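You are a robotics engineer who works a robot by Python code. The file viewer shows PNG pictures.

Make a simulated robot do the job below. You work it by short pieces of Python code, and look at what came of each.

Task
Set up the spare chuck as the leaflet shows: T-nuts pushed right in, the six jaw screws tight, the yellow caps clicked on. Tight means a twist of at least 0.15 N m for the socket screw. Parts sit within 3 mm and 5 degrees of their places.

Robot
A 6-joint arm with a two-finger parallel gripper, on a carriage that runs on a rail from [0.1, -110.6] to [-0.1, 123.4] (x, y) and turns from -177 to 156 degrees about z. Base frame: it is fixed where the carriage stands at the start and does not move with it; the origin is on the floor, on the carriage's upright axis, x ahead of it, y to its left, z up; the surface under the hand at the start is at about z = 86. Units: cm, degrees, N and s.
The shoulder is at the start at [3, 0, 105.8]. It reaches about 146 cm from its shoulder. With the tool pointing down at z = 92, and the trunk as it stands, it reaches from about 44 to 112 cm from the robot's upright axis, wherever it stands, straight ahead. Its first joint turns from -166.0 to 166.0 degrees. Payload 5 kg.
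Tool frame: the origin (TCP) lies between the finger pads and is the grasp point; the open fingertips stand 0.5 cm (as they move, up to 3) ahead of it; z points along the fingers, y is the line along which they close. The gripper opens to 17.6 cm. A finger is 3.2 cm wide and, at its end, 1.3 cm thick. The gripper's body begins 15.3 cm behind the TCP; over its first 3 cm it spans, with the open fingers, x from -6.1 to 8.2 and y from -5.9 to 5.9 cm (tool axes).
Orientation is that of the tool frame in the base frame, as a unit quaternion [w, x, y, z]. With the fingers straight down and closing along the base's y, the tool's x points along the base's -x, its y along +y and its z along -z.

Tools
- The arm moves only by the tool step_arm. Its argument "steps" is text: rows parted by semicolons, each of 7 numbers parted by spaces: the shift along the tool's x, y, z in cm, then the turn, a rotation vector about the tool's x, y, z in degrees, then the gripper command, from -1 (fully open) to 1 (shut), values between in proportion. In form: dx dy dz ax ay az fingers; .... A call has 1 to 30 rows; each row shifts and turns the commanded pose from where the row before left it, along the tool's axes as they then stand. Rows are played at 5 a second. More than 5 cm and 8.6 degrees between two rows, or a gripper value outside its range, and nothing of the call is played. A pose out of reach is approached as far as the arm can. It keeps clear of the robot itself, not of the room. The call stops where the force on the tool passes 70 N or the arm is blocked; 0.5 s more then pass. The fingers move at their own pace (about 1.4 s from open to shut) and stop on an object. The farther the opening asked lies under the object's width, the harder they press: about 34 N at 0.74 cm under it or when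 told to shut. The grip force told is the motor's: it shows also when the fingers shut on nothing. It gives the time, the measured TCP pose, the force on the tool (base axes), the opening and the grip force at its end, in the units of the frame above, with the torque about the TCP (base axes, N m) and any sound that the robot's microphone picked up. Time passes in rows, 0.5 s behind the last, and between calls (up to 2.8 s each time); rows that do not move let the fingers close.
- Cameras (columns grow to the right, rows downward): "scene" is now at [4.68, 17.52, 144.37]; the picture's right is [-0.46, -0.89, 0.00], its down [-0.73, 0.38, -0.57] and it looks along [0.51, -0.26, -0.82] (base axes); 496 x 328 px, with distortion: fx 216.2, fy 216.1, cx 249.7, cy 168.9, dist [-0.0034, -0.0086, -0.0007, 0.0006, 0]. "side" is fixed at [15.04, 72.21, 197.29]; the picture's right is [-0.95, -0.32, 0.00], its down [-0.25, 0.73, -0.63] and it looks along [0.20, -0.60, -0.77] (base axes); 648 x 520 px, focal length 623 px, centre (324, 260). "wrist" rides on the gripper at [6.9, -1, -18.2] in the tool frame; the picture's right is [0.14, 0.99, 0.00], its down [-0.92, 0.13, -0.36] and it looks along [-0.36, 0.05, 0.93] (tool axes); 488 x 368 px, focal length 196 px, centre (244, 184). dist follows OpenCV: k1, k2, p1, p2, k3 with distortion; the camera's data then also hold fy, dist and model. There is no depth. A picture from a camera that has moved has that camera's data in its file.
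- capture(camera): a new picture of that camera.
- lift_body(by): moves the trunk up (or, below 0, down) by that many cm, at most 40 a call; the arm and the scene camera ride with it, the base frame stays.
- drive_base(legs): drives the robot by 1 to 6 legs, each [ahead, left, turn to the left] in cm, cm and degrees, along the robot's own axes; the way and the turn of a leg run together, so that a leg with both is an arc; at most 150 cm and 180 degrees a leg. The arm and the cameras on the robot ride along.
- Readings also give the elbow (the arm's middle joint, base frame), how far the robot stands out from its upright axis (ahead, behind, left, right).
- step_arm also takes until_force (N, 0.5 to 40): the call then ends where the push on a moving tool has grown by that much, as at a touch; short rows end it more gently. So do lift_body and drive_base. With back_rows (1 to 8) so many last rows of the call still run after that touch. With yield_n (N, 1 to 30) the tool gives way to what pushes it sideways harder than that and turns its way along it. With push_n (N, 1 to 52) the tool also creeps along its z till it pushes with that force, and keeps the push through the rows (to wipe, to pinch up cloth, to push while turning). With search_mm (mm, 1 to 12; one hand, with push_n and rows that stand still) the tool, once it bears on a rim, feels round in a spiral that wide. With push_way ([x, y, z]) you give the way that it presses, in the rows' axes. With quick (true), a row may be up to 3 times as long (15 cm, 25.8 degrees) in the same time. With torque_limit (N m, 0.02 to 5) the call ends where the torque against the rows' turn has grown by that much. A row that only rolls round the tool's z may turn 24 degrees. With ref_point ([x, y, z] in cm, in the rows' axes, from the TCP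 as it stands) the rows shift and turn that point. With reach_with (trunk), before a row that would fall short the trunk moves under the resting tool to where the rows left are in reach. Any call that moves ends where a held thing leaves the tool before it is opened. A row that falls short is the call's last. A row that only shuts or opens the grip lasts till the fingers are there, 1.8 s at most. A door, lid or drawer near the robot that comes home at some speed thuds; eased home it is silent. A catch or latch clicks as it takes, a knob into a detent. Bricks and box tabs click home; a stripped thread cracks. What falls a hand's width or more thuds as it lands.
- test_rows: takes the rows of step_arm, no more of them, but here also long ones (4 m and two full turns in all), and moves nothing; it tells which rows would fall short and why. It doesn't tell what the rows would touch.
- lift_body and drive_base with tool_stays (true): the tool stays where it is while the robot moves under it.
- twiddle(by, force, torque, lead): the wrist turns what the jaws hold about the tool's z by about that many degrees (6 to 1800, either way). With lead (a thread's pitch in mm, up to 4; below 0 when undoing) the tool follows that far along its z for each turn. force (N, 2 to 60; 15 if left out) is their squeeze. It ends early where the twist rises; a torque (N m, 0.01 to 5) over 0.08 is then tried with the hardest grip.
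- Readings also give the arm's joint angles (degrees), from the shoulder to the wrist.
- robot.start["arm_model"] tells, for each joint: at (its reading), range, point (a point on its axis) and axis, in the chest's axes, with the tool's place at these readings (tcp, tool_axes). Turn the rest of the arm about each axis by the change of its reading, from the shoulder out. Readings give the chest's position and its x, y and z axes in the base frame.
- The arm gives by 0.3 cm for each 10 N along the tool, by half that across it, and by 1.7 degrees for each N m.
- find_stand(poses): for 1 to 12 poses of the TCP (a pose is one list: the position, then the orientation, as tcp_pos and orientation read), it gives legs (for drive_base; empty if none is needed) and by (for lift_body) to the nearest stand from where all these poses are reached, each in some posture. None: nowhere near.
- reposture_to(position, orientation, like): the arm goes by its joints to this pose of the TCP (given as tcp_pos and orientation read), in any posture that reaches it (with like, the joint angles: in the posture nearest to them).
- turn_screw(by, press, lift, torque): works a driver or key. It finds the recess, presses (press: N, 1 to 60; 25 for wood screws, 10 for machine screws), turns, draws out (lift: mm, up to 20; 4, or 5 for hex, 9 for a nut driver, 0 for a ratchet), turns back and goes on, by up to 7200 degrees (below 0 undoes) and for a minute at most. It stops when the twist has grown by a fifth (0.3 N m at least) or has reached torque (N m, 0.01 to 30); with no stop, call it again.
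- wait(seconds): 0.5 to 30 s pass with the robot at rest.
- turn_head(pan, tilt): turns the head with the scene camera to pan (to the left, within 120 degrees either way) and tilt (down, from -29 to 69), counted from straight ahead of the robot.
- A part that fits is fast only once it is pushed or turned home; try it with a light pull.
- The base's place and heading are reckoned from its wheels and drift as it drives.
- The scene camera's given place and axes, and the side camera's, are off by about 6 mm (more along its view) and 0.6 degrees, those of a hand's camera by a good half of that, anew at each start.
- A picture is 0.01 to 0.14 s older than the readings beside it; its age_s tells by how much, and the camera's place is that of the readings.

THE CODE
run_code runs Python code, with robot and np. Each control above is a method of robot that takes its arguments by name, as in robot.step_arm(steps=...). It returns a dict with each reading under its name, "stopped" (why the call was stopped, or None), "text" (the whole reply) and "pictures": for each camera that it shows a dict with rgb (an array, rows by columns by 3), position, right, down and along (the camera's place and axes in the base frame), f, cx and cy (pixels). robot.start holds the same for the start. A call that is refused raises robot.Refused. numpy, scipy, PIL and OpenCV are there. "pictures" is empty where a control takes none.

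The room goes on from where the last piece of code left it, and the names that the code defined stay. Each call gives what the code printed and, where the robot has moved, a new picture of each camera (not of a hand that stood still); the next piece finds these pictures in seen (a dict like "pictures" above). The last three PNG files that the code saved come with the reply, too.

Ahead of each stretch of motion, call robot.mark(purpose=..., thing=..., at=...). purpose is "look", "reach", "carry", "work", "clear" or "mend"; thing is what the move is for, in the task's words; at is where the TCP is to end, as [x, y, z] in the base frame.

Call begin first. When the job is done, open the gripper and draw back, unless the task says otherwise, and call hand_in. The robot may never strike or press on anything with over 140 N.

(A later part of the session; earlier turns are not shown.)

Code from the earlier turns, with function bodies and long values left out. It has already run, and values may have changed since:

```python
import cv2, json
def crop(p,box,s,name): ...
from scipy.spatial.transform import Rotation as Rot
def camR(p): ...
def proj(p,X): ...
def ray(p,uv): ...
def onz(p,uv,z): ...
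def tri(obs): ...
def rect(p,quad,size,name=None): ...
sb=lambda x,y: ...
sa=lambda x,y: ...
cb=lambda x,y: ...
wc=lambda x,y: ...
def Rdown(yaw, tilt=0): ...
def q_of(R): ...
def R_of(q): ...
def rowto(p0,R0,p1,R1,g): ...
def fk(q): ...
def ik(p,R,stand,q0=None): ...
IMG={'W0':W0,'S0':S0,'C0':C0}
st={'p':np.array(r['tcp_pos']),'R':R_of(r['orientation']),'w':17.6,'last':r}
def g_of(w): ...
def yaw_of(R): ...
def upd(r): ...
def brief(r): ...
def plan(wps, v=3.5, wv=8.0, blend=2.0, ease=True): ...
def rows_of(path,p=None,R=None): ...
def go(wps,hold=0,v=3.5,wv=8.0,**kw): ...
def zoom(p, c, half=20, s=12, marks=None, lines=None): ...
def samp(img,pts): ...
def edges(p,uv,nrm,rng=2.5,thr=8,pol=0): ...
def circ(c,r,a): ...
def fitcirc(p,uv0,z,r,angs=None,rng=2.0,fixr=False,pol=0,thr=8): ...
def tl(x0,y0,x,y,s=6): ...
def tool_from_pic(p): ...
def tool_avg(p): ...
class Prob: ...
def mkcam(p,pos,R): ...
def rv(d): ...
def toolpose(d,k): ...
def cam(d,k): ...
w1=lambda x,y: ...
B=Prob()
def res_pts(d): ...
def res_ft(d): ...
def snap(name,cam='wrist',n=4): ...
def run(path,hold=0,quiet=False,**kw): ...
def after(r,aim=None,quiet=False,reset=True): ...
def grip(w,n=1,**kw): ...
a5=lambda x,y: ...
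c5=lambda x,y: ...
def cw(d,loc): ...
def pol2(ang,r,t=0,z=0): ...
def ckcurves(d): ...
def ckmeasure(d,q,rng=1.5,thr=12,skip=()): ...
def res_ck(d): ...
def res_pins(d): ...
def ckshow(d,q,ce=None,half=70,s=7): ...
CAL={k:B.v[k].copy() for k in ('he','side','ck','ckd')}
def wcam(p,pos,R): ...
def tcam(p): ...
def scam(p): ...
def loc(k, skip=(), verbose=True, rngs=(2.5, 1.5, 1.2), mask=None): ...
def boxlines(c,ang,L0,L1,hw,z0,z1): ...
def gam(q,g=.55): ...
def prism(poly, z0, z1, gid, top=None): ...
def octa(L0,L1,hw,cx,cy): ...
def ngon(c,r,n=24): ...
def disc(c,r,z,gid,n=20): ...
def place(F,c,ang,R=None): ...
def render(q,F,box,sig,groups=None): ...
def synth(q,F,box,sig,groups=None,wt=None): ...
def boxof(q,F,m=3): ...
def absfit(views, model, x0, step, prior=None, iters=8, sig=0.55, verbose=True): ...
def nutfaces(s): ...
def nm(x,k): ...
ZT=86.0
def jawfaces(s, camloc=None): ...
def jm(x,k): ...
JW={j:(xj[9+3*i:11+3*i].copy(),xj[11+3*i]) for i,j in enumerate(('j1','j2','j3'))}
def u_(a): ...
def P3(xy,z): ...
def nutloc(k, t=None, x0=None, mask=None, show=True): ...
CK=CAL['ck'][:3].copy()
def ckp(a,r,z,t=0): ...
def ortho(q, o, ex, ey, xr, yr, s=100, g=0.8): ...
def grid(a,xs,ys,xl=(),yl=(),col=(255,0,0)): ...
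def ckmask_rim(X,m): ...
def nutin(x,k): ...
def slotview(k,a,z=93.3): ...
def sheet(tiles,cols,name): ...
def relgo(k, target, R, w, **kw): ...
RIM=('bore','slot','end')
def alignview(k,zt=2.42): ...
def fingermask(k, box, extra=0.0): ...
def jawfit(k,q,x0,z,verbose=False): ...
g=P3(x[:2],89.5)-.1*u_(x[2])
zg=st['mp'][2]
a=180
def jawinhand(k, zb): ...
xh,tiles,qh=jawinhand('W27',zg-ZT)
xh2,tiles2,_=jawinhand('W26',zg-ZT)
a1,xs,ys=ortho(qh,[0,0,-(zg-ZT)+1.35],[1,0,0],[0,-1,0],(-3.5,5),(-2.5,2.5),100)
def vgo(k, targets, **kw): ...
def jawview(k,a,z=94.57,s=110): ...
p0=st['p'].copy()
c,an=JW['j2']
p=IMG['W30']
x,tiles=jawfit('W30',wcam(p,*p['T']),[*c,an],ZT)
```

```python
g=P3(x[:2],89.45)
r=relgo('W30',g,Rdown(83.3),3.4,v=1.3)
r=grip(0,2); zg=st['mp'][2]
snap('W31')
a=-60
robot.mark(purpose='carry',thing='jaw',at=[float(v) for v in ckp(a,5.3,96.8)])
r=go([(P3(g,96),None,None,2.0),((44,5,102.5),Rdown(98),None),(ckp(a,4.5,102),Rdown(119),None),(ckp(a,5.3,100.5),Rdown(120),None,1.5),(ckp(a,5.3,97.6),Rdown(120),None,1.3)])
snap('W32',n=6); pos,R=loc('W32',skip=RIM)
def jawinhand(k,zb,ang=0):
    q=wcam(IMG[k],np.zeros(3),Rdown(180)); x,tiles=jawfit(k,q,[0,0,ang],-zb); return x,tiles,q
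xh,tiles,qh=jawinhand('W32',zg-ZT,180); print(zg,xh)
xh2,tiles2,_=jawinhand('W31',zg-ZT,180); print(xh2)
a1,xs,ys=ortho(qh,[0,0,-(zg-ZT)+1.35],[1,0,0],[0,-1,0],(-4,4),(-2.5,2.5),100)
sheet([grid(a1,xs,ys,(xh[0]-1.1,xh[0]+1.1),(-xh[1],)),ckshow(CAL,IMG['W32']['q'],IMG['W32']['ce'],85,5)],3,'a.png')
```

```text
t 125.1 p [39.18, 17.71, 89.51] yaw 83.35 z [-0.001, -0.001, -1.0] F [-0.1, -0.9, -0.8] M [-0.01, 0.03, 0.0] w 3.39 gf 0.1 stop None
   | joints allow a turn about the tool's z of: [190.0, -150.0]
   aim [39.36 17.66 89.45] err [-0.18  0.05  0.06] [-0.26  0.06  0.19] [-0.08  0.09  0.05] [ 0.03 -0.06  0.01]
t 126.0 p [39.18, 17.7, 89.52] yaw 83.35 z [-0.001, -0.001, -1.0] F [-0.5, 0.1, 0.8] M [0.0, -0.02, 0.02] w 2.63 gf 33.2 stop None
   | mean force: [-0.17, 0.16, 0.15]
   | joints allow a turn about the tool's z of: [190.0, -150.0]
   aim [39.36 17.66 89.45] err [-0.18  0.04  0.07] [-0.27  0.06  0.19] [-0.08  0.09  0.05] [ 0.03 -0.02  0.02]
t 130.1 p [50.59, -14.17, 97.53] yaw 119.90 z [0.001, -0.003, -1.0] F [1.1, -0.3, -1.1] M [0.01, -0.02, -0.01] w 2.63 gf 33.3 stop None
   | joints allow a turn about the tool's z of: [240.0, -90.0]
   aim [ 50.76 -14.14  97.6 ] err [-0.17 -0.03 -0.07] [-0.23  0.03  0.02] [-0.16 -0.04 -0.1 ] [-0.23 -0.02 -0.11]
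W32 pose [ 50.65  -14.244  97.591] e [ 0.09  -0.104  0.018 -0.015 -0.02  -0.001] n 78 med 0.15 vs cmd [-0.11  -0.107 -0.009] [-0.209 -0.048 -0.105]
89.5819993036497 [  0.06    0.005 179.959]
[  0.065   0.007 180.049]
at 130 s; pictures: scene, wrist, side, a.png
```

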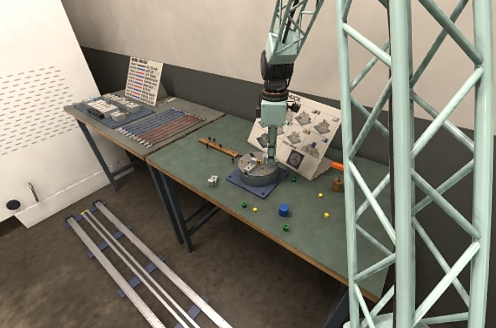

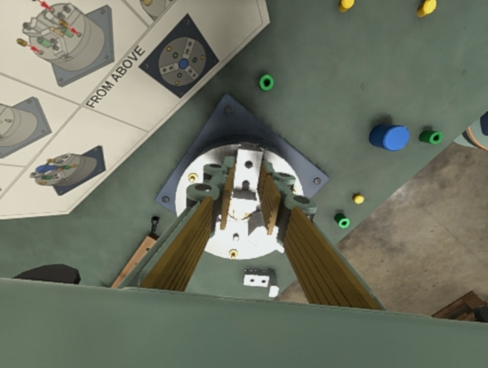

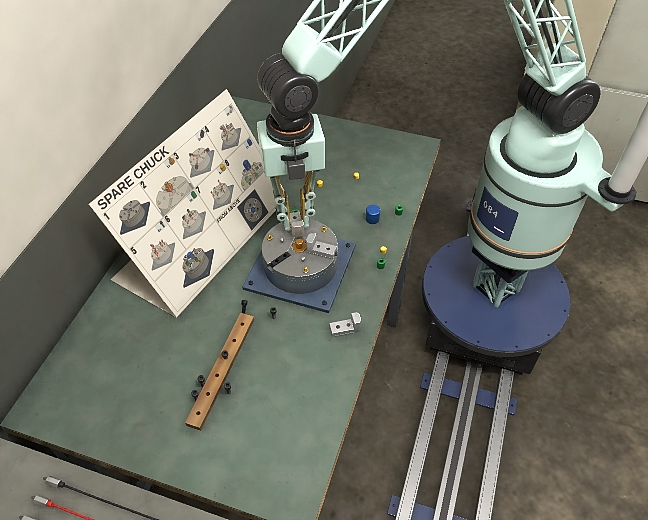

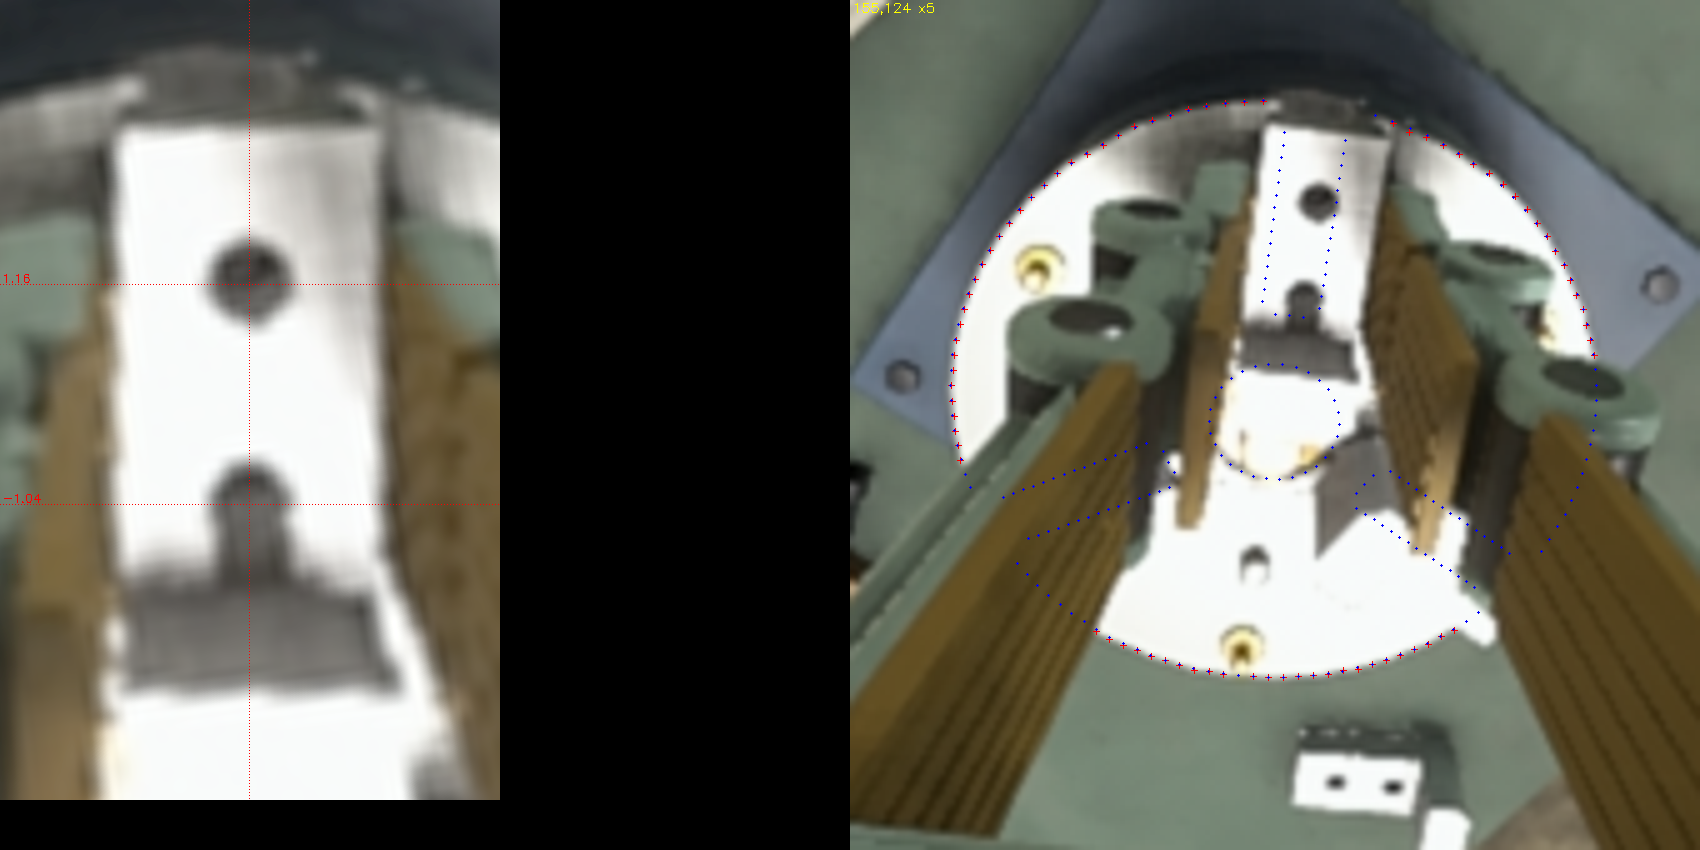

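```python
r=vgo('W32',[(ckp(a,5.25,97.25),Rdown(120.1),None),(ckp(a,5.25,96.75),None,None)],v=.25,hold=3)
snap('W33',n=6); pos,R=loc('W33',skip=RIM)
sheet([jawview('W33',a,pos[2]-(zg-ZT)+1.35),zoom(snap('S33','side'),(298,228),26,16)],3,'a.png')
```

```text
t 131.8 p [50.63, -14.01, 96.8] yaw 119.84 z [-0.001, -0.002, -1.0] F [-0.6, -0.1, 2.1] M [0.05, 0.09, 0.02] w 2.63 gf 33.4 stop None
   | mean force: [0.3, -0.9, 2.37]
   | joints allow a turn about the tool's z of: [240.0, -90.0]
   aim [ 50.73 -14.09  96.75] err [-0.1   0.08  0.05] [-0.08  0.03  0.23] [-0.1   0.06 -0.26] [-0.08  0.11 -0.17]
W33 pose [ 50.742 -14.08   96.923] e [ 0.098 -0.042  0.033 -0.013 -0.02  -0.001] n 76 med 0.13 vs cmd [0.007 0.013 0.173] [-0.105  0.061 -0.215]
at 132 s; pictures: scene, wrist, side, a.png
```

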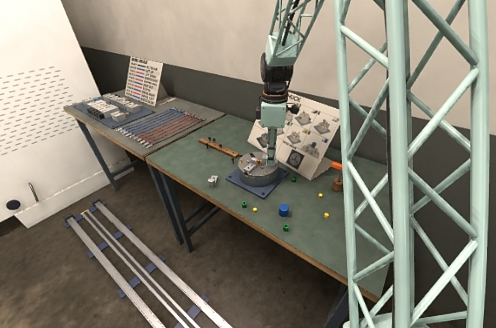

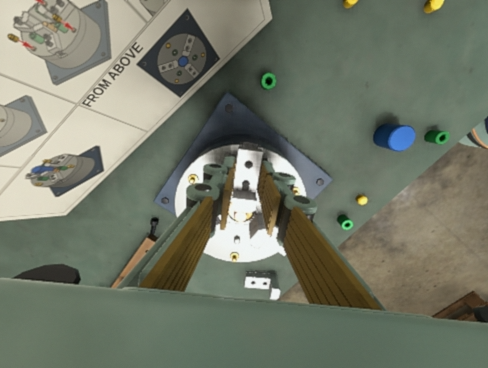

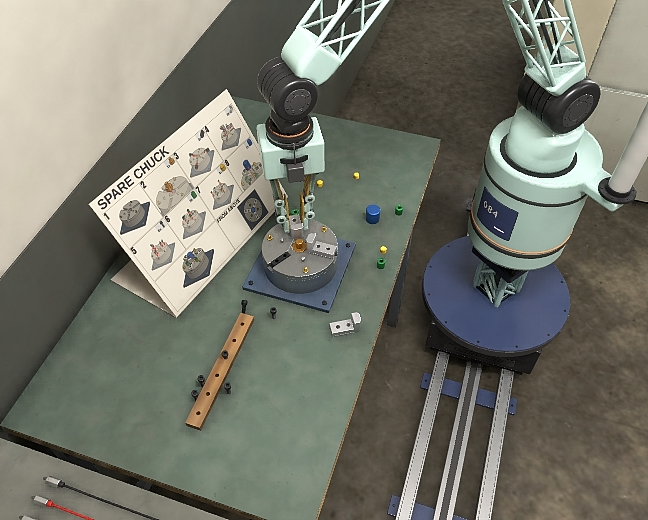

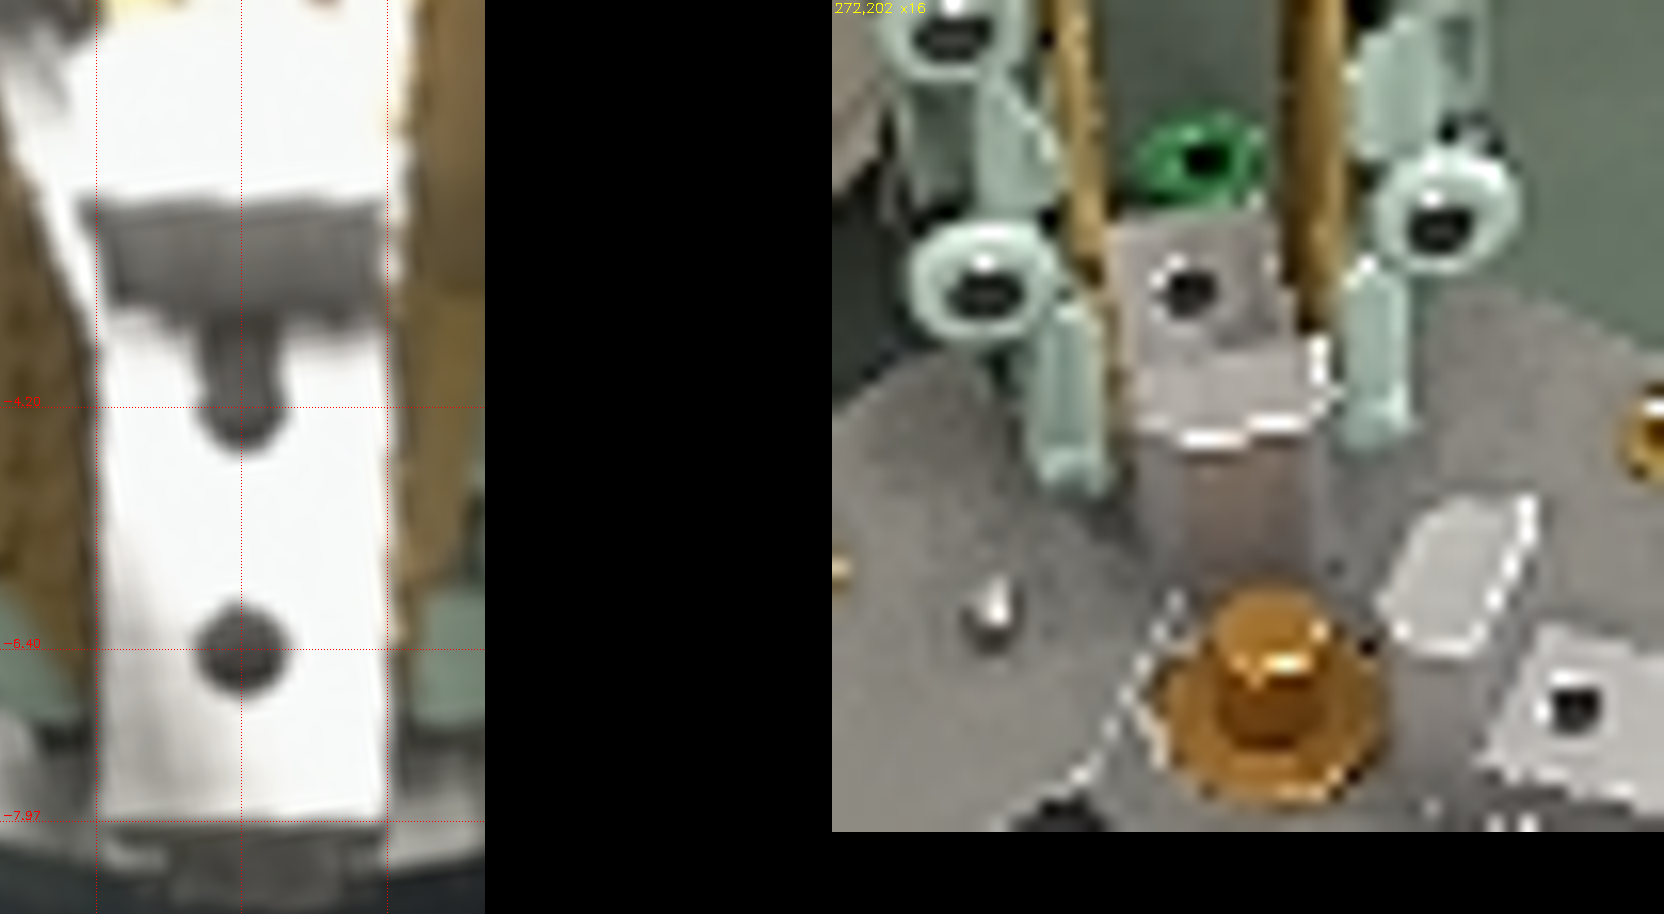

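```python
robot.mark(purpose='clear',thing='jaw',at=[float(v) for v in ckp(a,5.25,101.5)])
p0=st['p'].copy(); p0[2]=96.85
r=run([(p0,st['R'],2.5)]+[(p0,st['R'],3.4)]*2,quiet=True)
r=go([(P3(p0,101.8),None,3.5)],v=1.8,quiet=True)
snap('W34',n=6); loc('W34',skip=RIM)
c,an=JW['j1']
robot.mark(purpose='reach',thing='jaw',at=[float(c[0]),float(c[1]),89.5])
r=go([((37,0,101.5),Rdown(52),3.8),(P3(c,97),Rdown(an-178),None),(P3(c,93.5),Rdown(an-180),3.8)])
snap('W35'); p=IMG['W35']; p['T']=tool_avg(p); x,tiles=jawfit('W35',wcam(p,*p['T']),[*c,an],ZT); print(x,JW['j1'],p['T'][0],st['p'])
sheet([jawview('W34',-60,94.65,90),zoom(IMG['W35'],(246,160),40,8)]+tiles,3,'a.png')
```

```text
W34 pose [ 50.703 -14.091 101.799] e [ 0.048 -0.055  0.018 -0.003 -0.007 -0.   ] n 67 med 0.09 vs cmd [-0.032  0.003 -0.001] [ 0.128 -0.118 -0.114]
t 137.6 p [33.89, 3.32, 93.54] yaw 31.58 z [-0.003, -0.003, -1.0] F [-0.3, 0.0, -0.6] M [0.0, -0.07, -0.03] w 3.67 gf 0.1 stop None
   | joints allow a turn about the tool's z of: [140.0, -200.0]
   aim [34.06  3.27 93.5 ] err [-0.17  0.05  0.04] [-0.11  0.24  0.18] [-0.17  0.19  0.07] [-0.09  0.33 -0.  ]
[ 34.025   3.359 211.032] (array([34.062,  3.271]), np.float64(211.50936586868184)) [33.923  3.414 93.611] [34.062  3.271 93.5  ]
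at 138 s; pictures: scene, wrist, side, a.png
```

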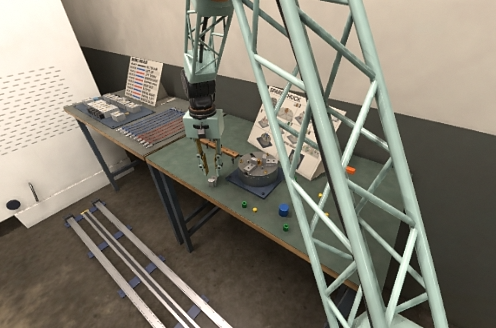

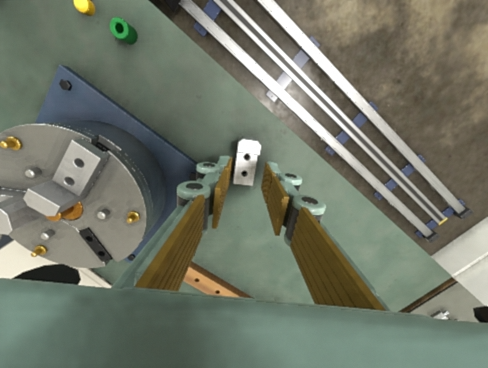

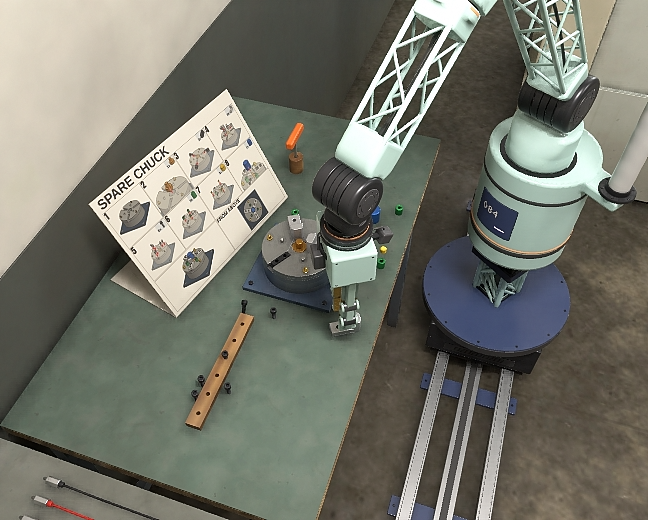

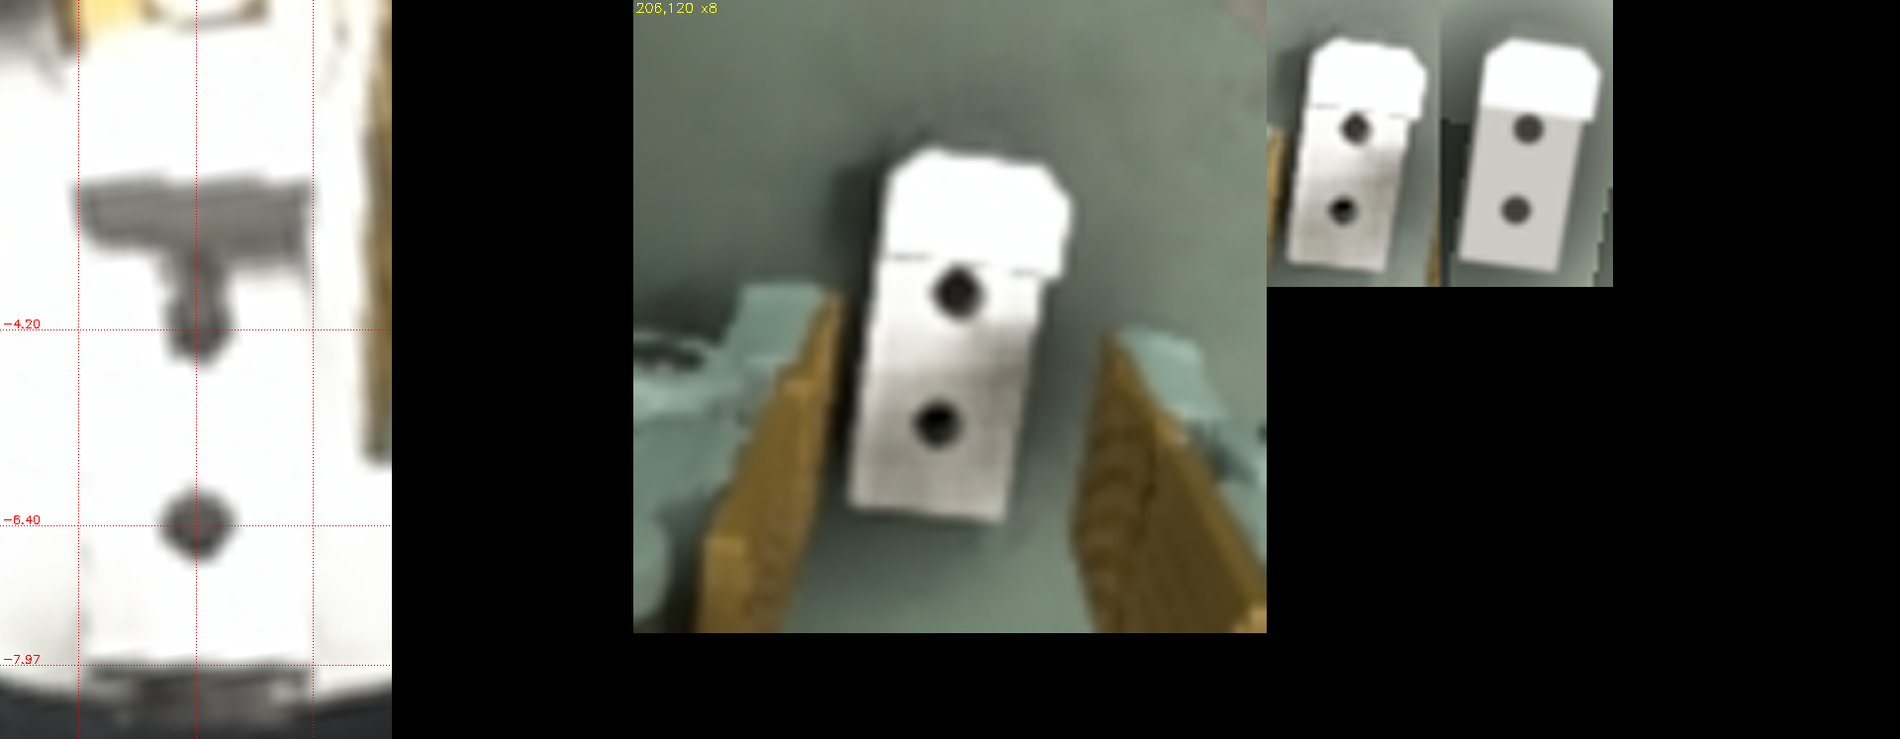

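```python
g=P3(x[:2],89.42)
r=relgo('W35',g,Rdown(31.3),3.4,v=1.3)
r=grip(0,2); zg=st['mp'][2]
snap('W36')
a=60
robot.mark(purpose='carry',thing='jaw',at=[float(v) for v in ckp(a,5.3,96.8)])
r=go([(P3(g,97),None,None,2.2),((42,1,102),Rdown(45),None),(ckp(a,5.6,101.5,.8),Rdown(59),None),(ckp(a,5.35,100.3),Rdown(60),None,1.5),(ckp(a,5.35,97.6),Rdown(60),None,1.3)])
snap('W37',n=6); pos,R=loc('W37',skip=RIM)
xh,tiles,qh=jawinhand('W37',zg-ZT,0); print(zg,xh)
xh2,tiles2,_=jawinhand('W36',zg-ZT,0); print(xh2)
a1,xs,ys=ortho(qh,[0,0,-(zg-ZT)+1.35],[1,0,0],[0,-1,0],(-4,4),(-2.5,2.5),100)
sheet([grid(a1,xs,ys,(xh[0]-1.1,xh[0]+1.1),(-xh[1],)),ckshow(CAL,IMG['W37']['q'],IMG['W37']['ce'],85,5)],3,'a.png')
```

```text
t 138.9 p [34.0, 3.29, 89.55] yaw 31.58 z [-0.002, -0.001, -1.0] F [0.5, 0.2, -0.1] M [0.02, 0.02, -0.03] w 3.4 gf 0.0 stop None
   | joints allow a turn about the tool's z of: [140.0, -200.0]
   aim [34.16  3.22 89.42] err [-0.16  0.07  0.13] [-0.04  0.07  0.04] [-0.03  0.11  0.28] [-0.02  0.04  0.28]
t 139.6 p [33.99, 3.29, 89.55] yaw 31.58 z [-0.002, -0.001, -1.0] F [0.3, -1.0, 1.3] M [0.0, -0.01, 0.01] w 2.6 gf 33.5 stop None
   | mean force: [-0.11, 0.03, 0.23]
   | joints allow a turn about the tool's z of: [140.0, -200.0]
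   aim [34.16  3.22 89.42] err [-0.17  0.07  0.13] [-0.05  0.07  0.05] [-0.03  0.11  0.28] [-0.03  0.02  0.28]
t 143.1 p [50.72, -4.75, 97.61] yaw 60.00 z [-0.002, -0.001, -1.0] F [-0.3, 0.3, 0.1] M [0.02, 0.0, 0.0] w 2.6 gf 33.7 stop None
   | joints allow a turn about the tool's z of: [180.0, -160.0]
   aim [50.78 -4.91 97.6 ] err [-0.06  0.16  0.01] [-0.06  0.1   0.05] [-0.06  0.1   0.  ] [-0.02  0.1  -0.02]
W37 pose [50.709 -4.809 97.694] e [-0.014 -0.029  0.063 -0.002  0.004  0.   ] n 79 med 0.13 vs cmd [-0.076  0.105  0.094] [-0.039  0.103 -0.01 ]
89.50763158923621 [-0.001 -0.002 -0.426]
[ 0.     0.032 -0.221]
at 143 s; pictures: scene, wrist, side, a.png
```

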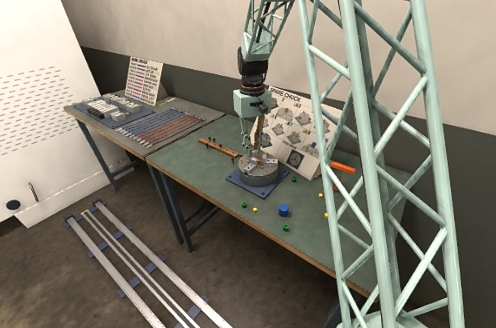

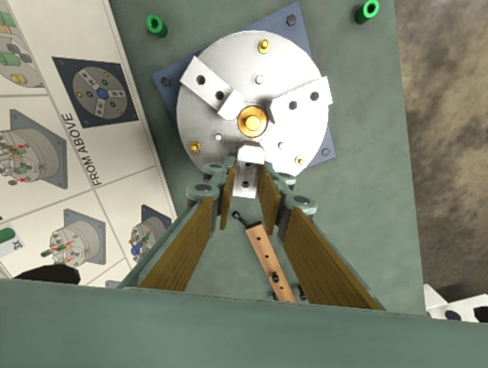

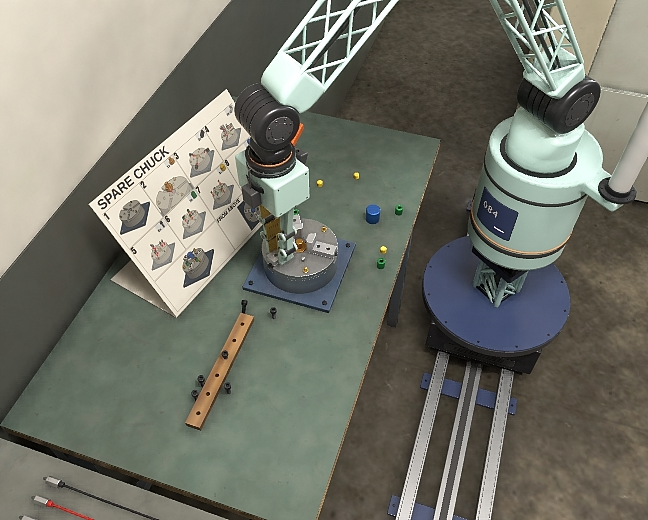

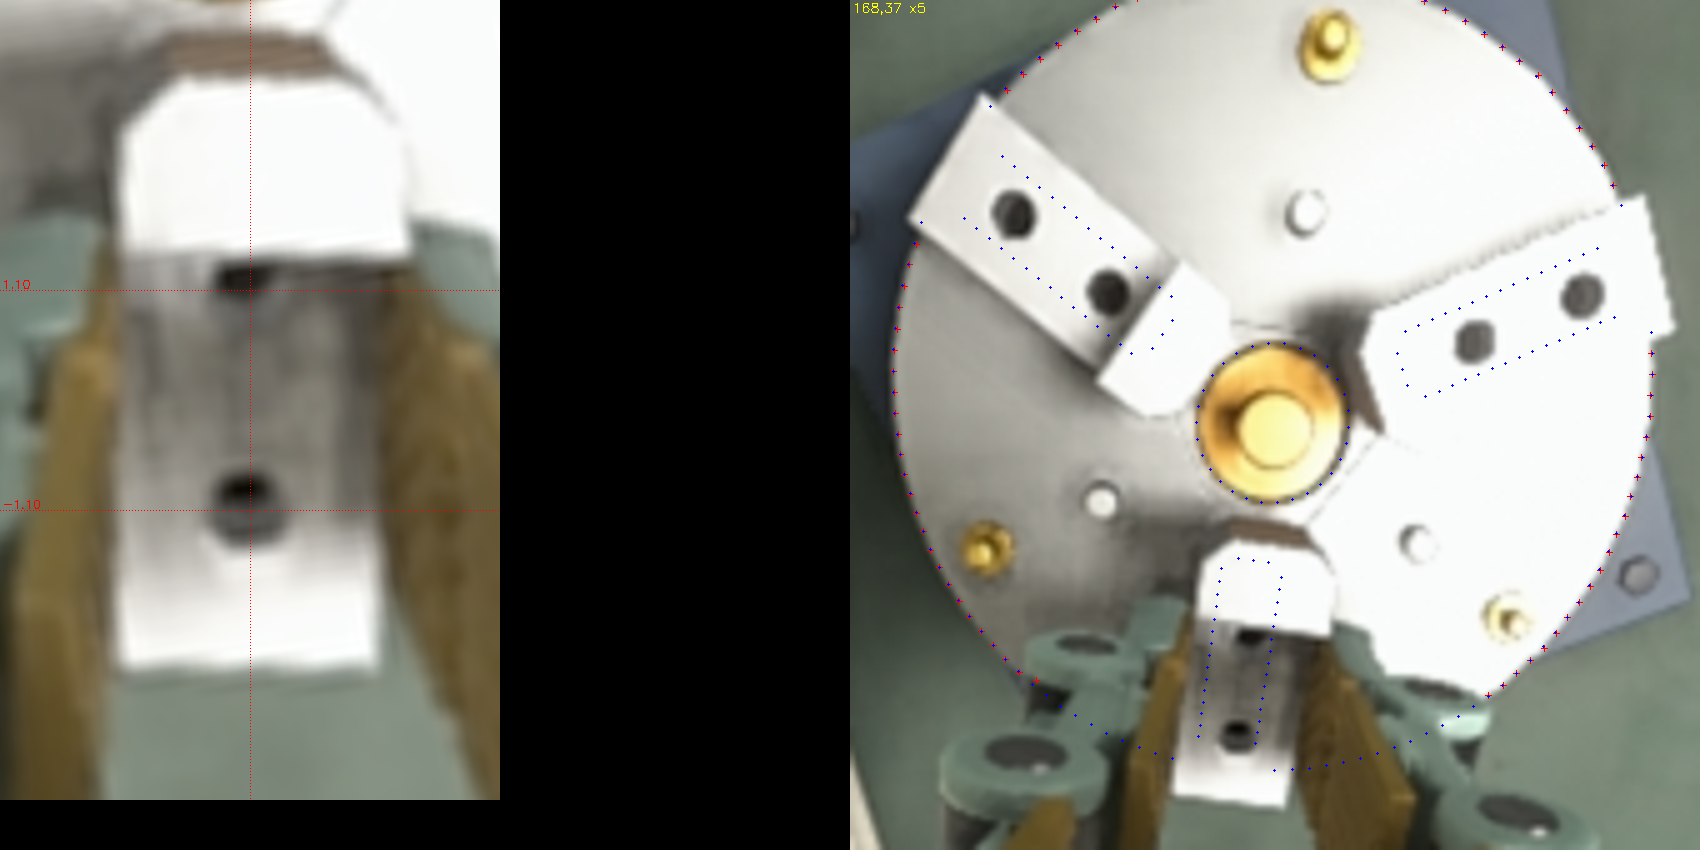

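```python
r=vgo('W37',[(ckp(a,5.31,97.25),Rdown(60),None),(ckp(a,5.31,96.72),None,None)],v=.25,hold=3)
snap('W38',n=6); pos,R=loc('W38',skip=RIM)
sheet([jawview('W38',a,pos[2]-(zg-ZT)+1.35),jawview('W38',180,94.65),jawview('W38',-60,94.65)],3,'a.png')
```

```text
t 144.8 p [50.63, -4.86, 97.0] yaw 60.00 z [0.001, -0.002, -1.0] F [-0.3, -0.4, 4.7] M [-0.01, -0.04, -0.02] w 2.6 gf 33.8 stop None
   | mean force: [-0.27, -0.52, 5.26]
   | joints allow a turn about the tool's z of: [180.0, -160.0]
   aim [50.76 -4.95 96.72] err [-0.13  0.09  0.28] [-0.08  0.13  0.19] [-0.1  -0.06  0.  ] [-0.14 -0.04 -0.1 ]
W38 pose [50.704 -4.962 96.895] e [ 0.045 -0.125 -0.057 -0.    -0.002  0.002] n 82 med 0.11 vs cmd [-0.061 -0.013  0.175] [-0.121 -0.051 -0.045]
at 145 s; pictures: scene, wrist, side, a.png
```

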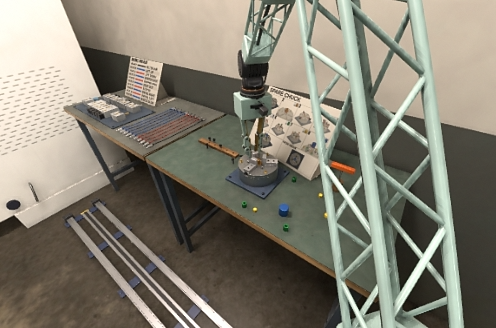

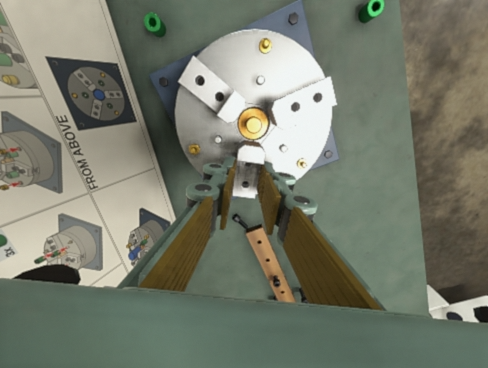

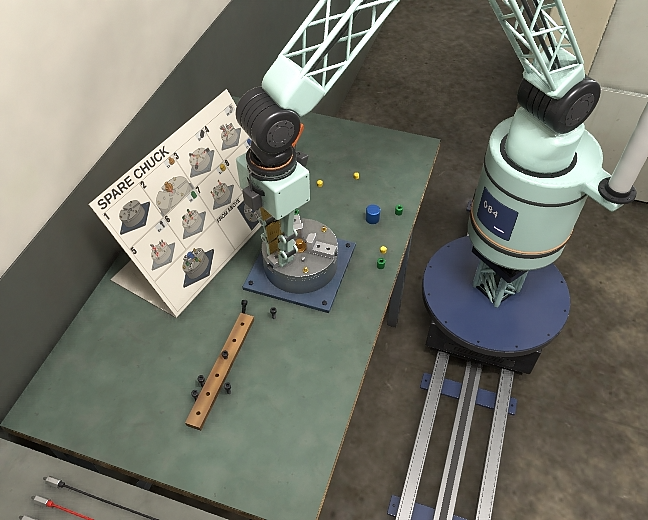

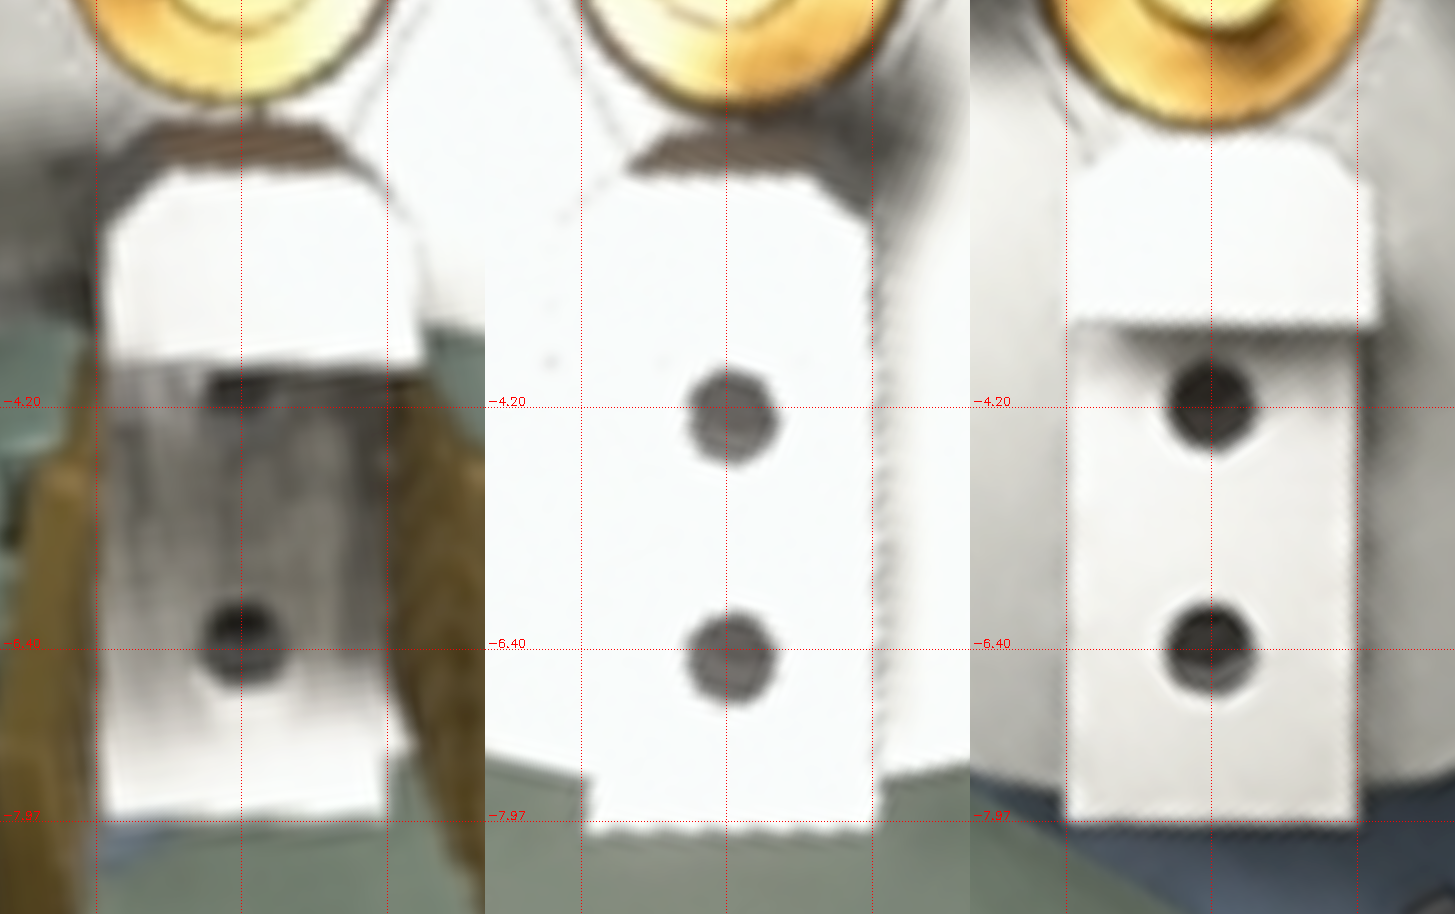

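```python
for k in ('W18','W22','W25','W30','W9'):
    p=IMG[k]; p['T']=tool_avg(p); p['q']=wcam(p,*p['T'])
def screwfaces(s,n=20):
    rh,hh,rs,L,rsock=s   # origin at the tip, +z to the head
    return prism(ngon((0,0),rs,n),0,L-hh,'sh')+prism(ngon((0,0),rh,n),L-hh,L,'hd')+disc((0,0),rsock,L+.001,'so')
SC={k:B.v[k][:2].copy() for k in ('s2','s3','s4','s5','s6')}
V=[(IMG[k]['q'],0) for k in ('W8','W22','W24','W27','W30','W18')]
def sm(x,k): return place(screwfaces(x[:5]),[x[5],x[6],ZT],0)
T=[]
for k in ('W18','W30','W8','W22'):
    x,sd,tiles=absfit([(IMG[k]['q'],0)],sm,[.52,.75,.3,2.95,.28,*SC['s2']],.025,prior=[.1,.15,.05,.15,.05,.3,.3],iters=8); print(k,x); T+=tiles
sheet(T,2,'a.png')
T=[]
for k in ('W18','W30','W22','W24','W27','W37'):
    q=IMG[k]['q']; T.append(zoom(gam(q,.6),proj(q,[56,4.5,86.4])[0],22,12))
sheet(T,3,'b.png')
T=[]
for k in ('W18','W30','W22','W24','W27','W37'):
    a1,xs,ys=ortho(IMG[k]['q'],[0,0,86.42],[1,0,0],[0,-1,0],(53,58.5),(-8.5,-2),90,.6); T.append(grid(a1,xs,ys,(54,55,56,57),(-3,-4,-5,-6,-7)))
sheet(T,3,'c.png')
```

```text
cost 980.3 n 2808 it 7
W18 [ 0.644  0.714  0.454  2.868  0.28  48.804  5.15 ]
cost 302.7 n 1950 it 7
W30 [ 0.665  0.61   0.396  2.936  0.342 48.788  5.21 ]
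cost 539.2 n 1260 it 5
W8 [ 0.664  0.636  0.391  2.919  0.344 48.794  5.244]
cost 81.4 n 1173 it 7
W22 [ 0.632  0.805  0.406  2.958  0.345 48.686  5.102]
at 145 s; pictures: a.png, b.png, c.png
```

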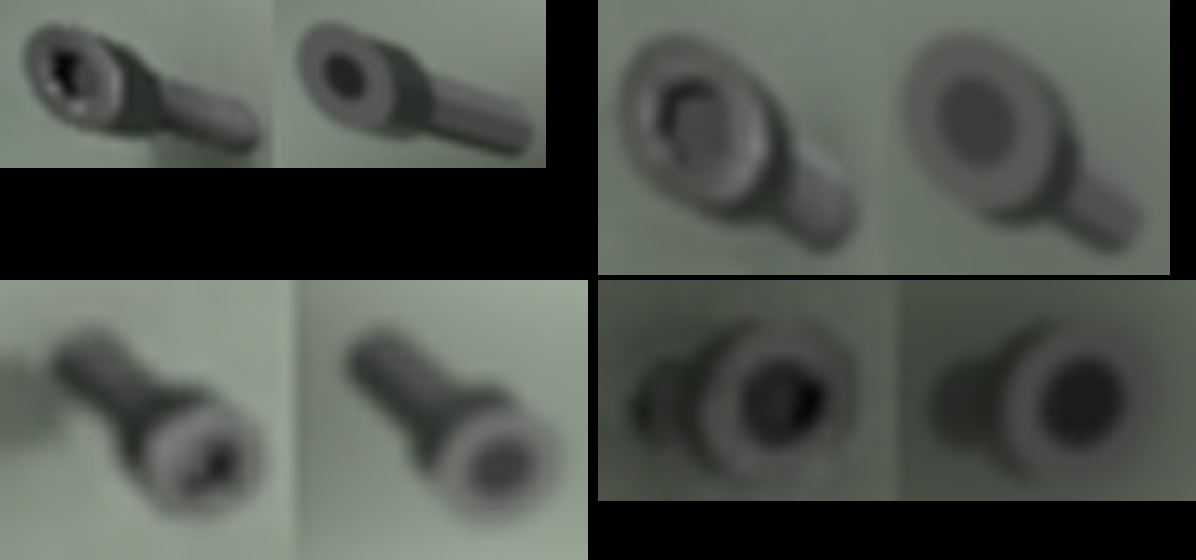

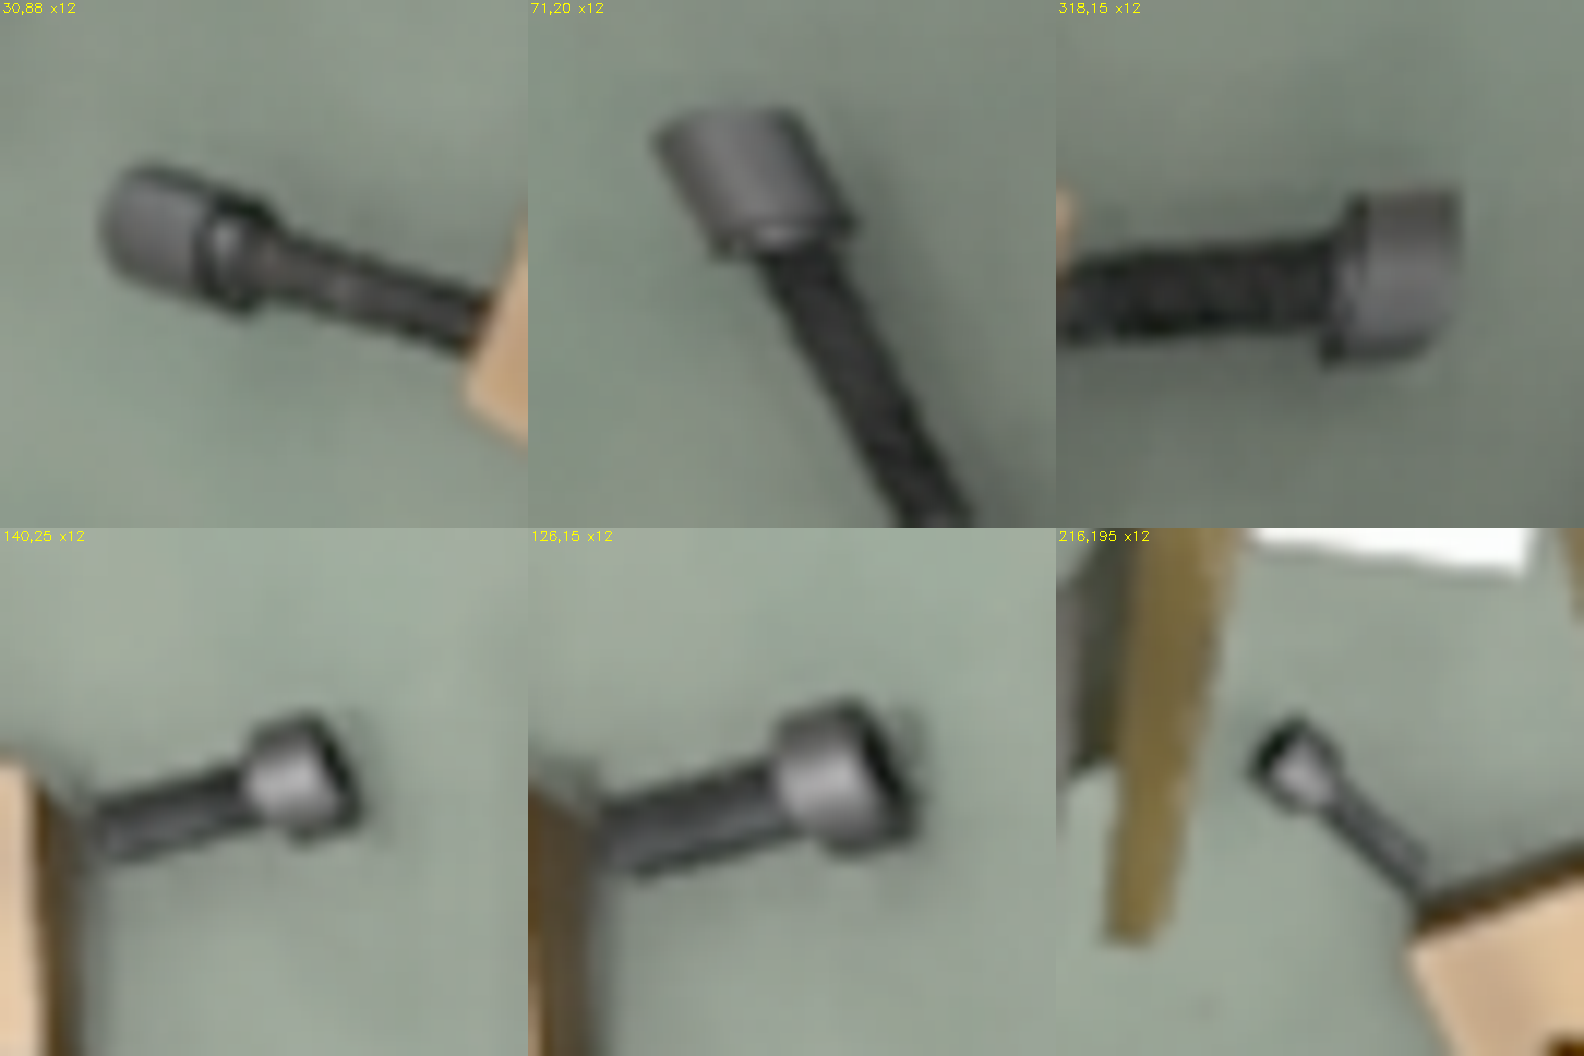

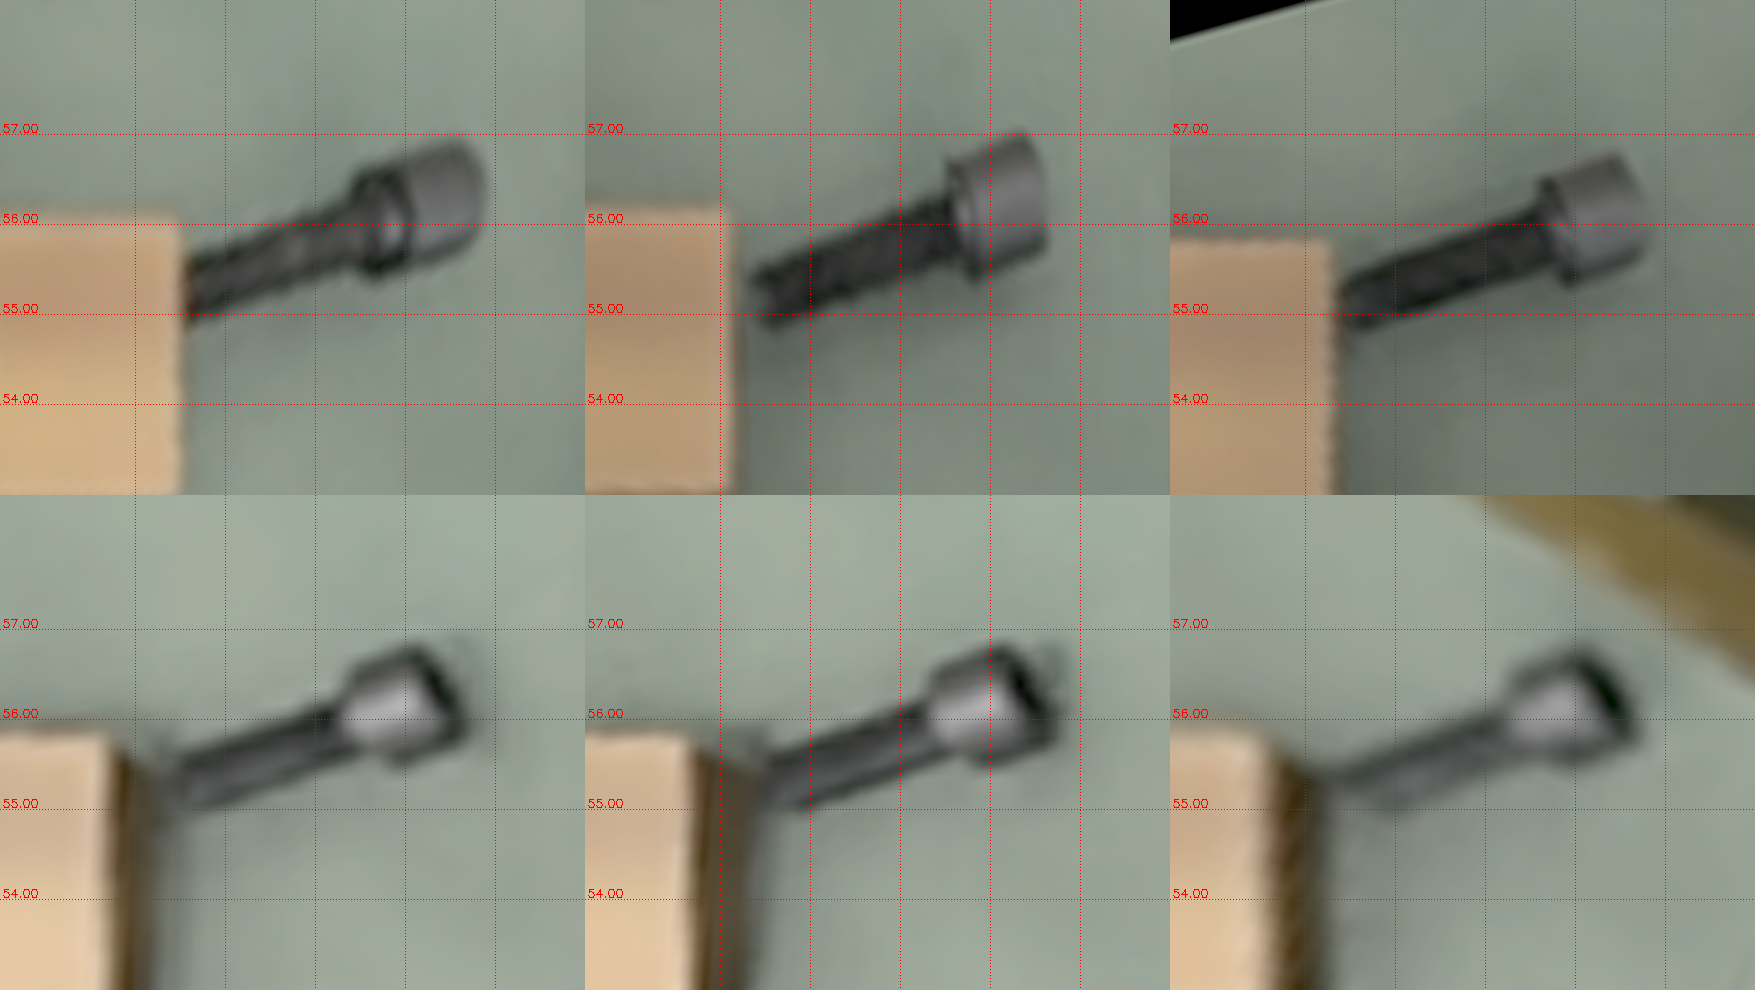

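```python
def lying(x,q):
    s=x[:5]; d=np.array([np.cos(np.radians(x[8]))*np.cos(np.radians(x[9])),np.sin(np.radians(x[8]))*np.cos(np.radians(x[9])),np.sin(np.radians(x[9]))])
    R,_=Rot.align_vectors([d],[[0,0,1]]); hc=np.array(x[5:8]); tip=hc-d*(s[3]-s[1]/2)
    F=screwfaces(s); n=22
    sh,hd=F[:n],F[n:]
    F=sh+hd if (q['position']-hc)@d>-s[1]/2 else hd+sh
    return place(F,tip,0,R)
def norack(q):
    def f(b):
        I=q['rgb'][b[1]:b[3],b[0]:b[2]].astype(int); m=(I[...,0]-I[...,2]>22)&(I[...,0]>I[...,1]+4)
        return 1.-cv2.dilate(m.astype(np.uint8),np.ones((3,3),np.uint8))
    return f
V=[(IMG[k]['q'],IMG[k]['q'],norack(IMG[k]['q'])) for k in ('W18','W30','W22','W24','W27','W28')]
x,sd,tiles=absfit(V,lying,[.65,.85,.35,3.3,.33,56.08,3.9,86.65,-72,6],[.025]*8+[.7,.7],prior=[.1,.15,.1,.3,.05,.3,.3,.2,10,5],iters=8); print(x); xl=x
sheet(tiles,2,'a.png')
def sm(x,k): return place(screwfaces(x[:5]),[x[5],x[6],x[7]],0)
x,sd,tiles=absfit([(IMG[k]['q'],0) for k in ('W18','W30','W8','W22','W23','W27','W19')],sm,[.65,.75,.38,2.95,.33,48.78,5.15,86],.025,prior=[.1,.15,.1,.3,.05,.3,.3,.3],iters=8); print(x)
sheet(tiles,3,'b.png')
sheet([zoom(gam(IMG['W25'],.6),(62,80),50,9),zoom(gam(IMG['W30'],.6),(135,200),50,9)],2,'c.png')
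```

```text
cost 5998.3 n 18765 it 7
[  0.575   0.871   0.367   4.296   0.308  56.127   3.943  86.44  -71.867   6.402]
cost 5224.6 n 13995 it 5
[ 0.655  0.668  0.443  2.858  0.342 48.781  5.218 86.096]
at 145 s; pictures: a.png, b.png, c.png
```

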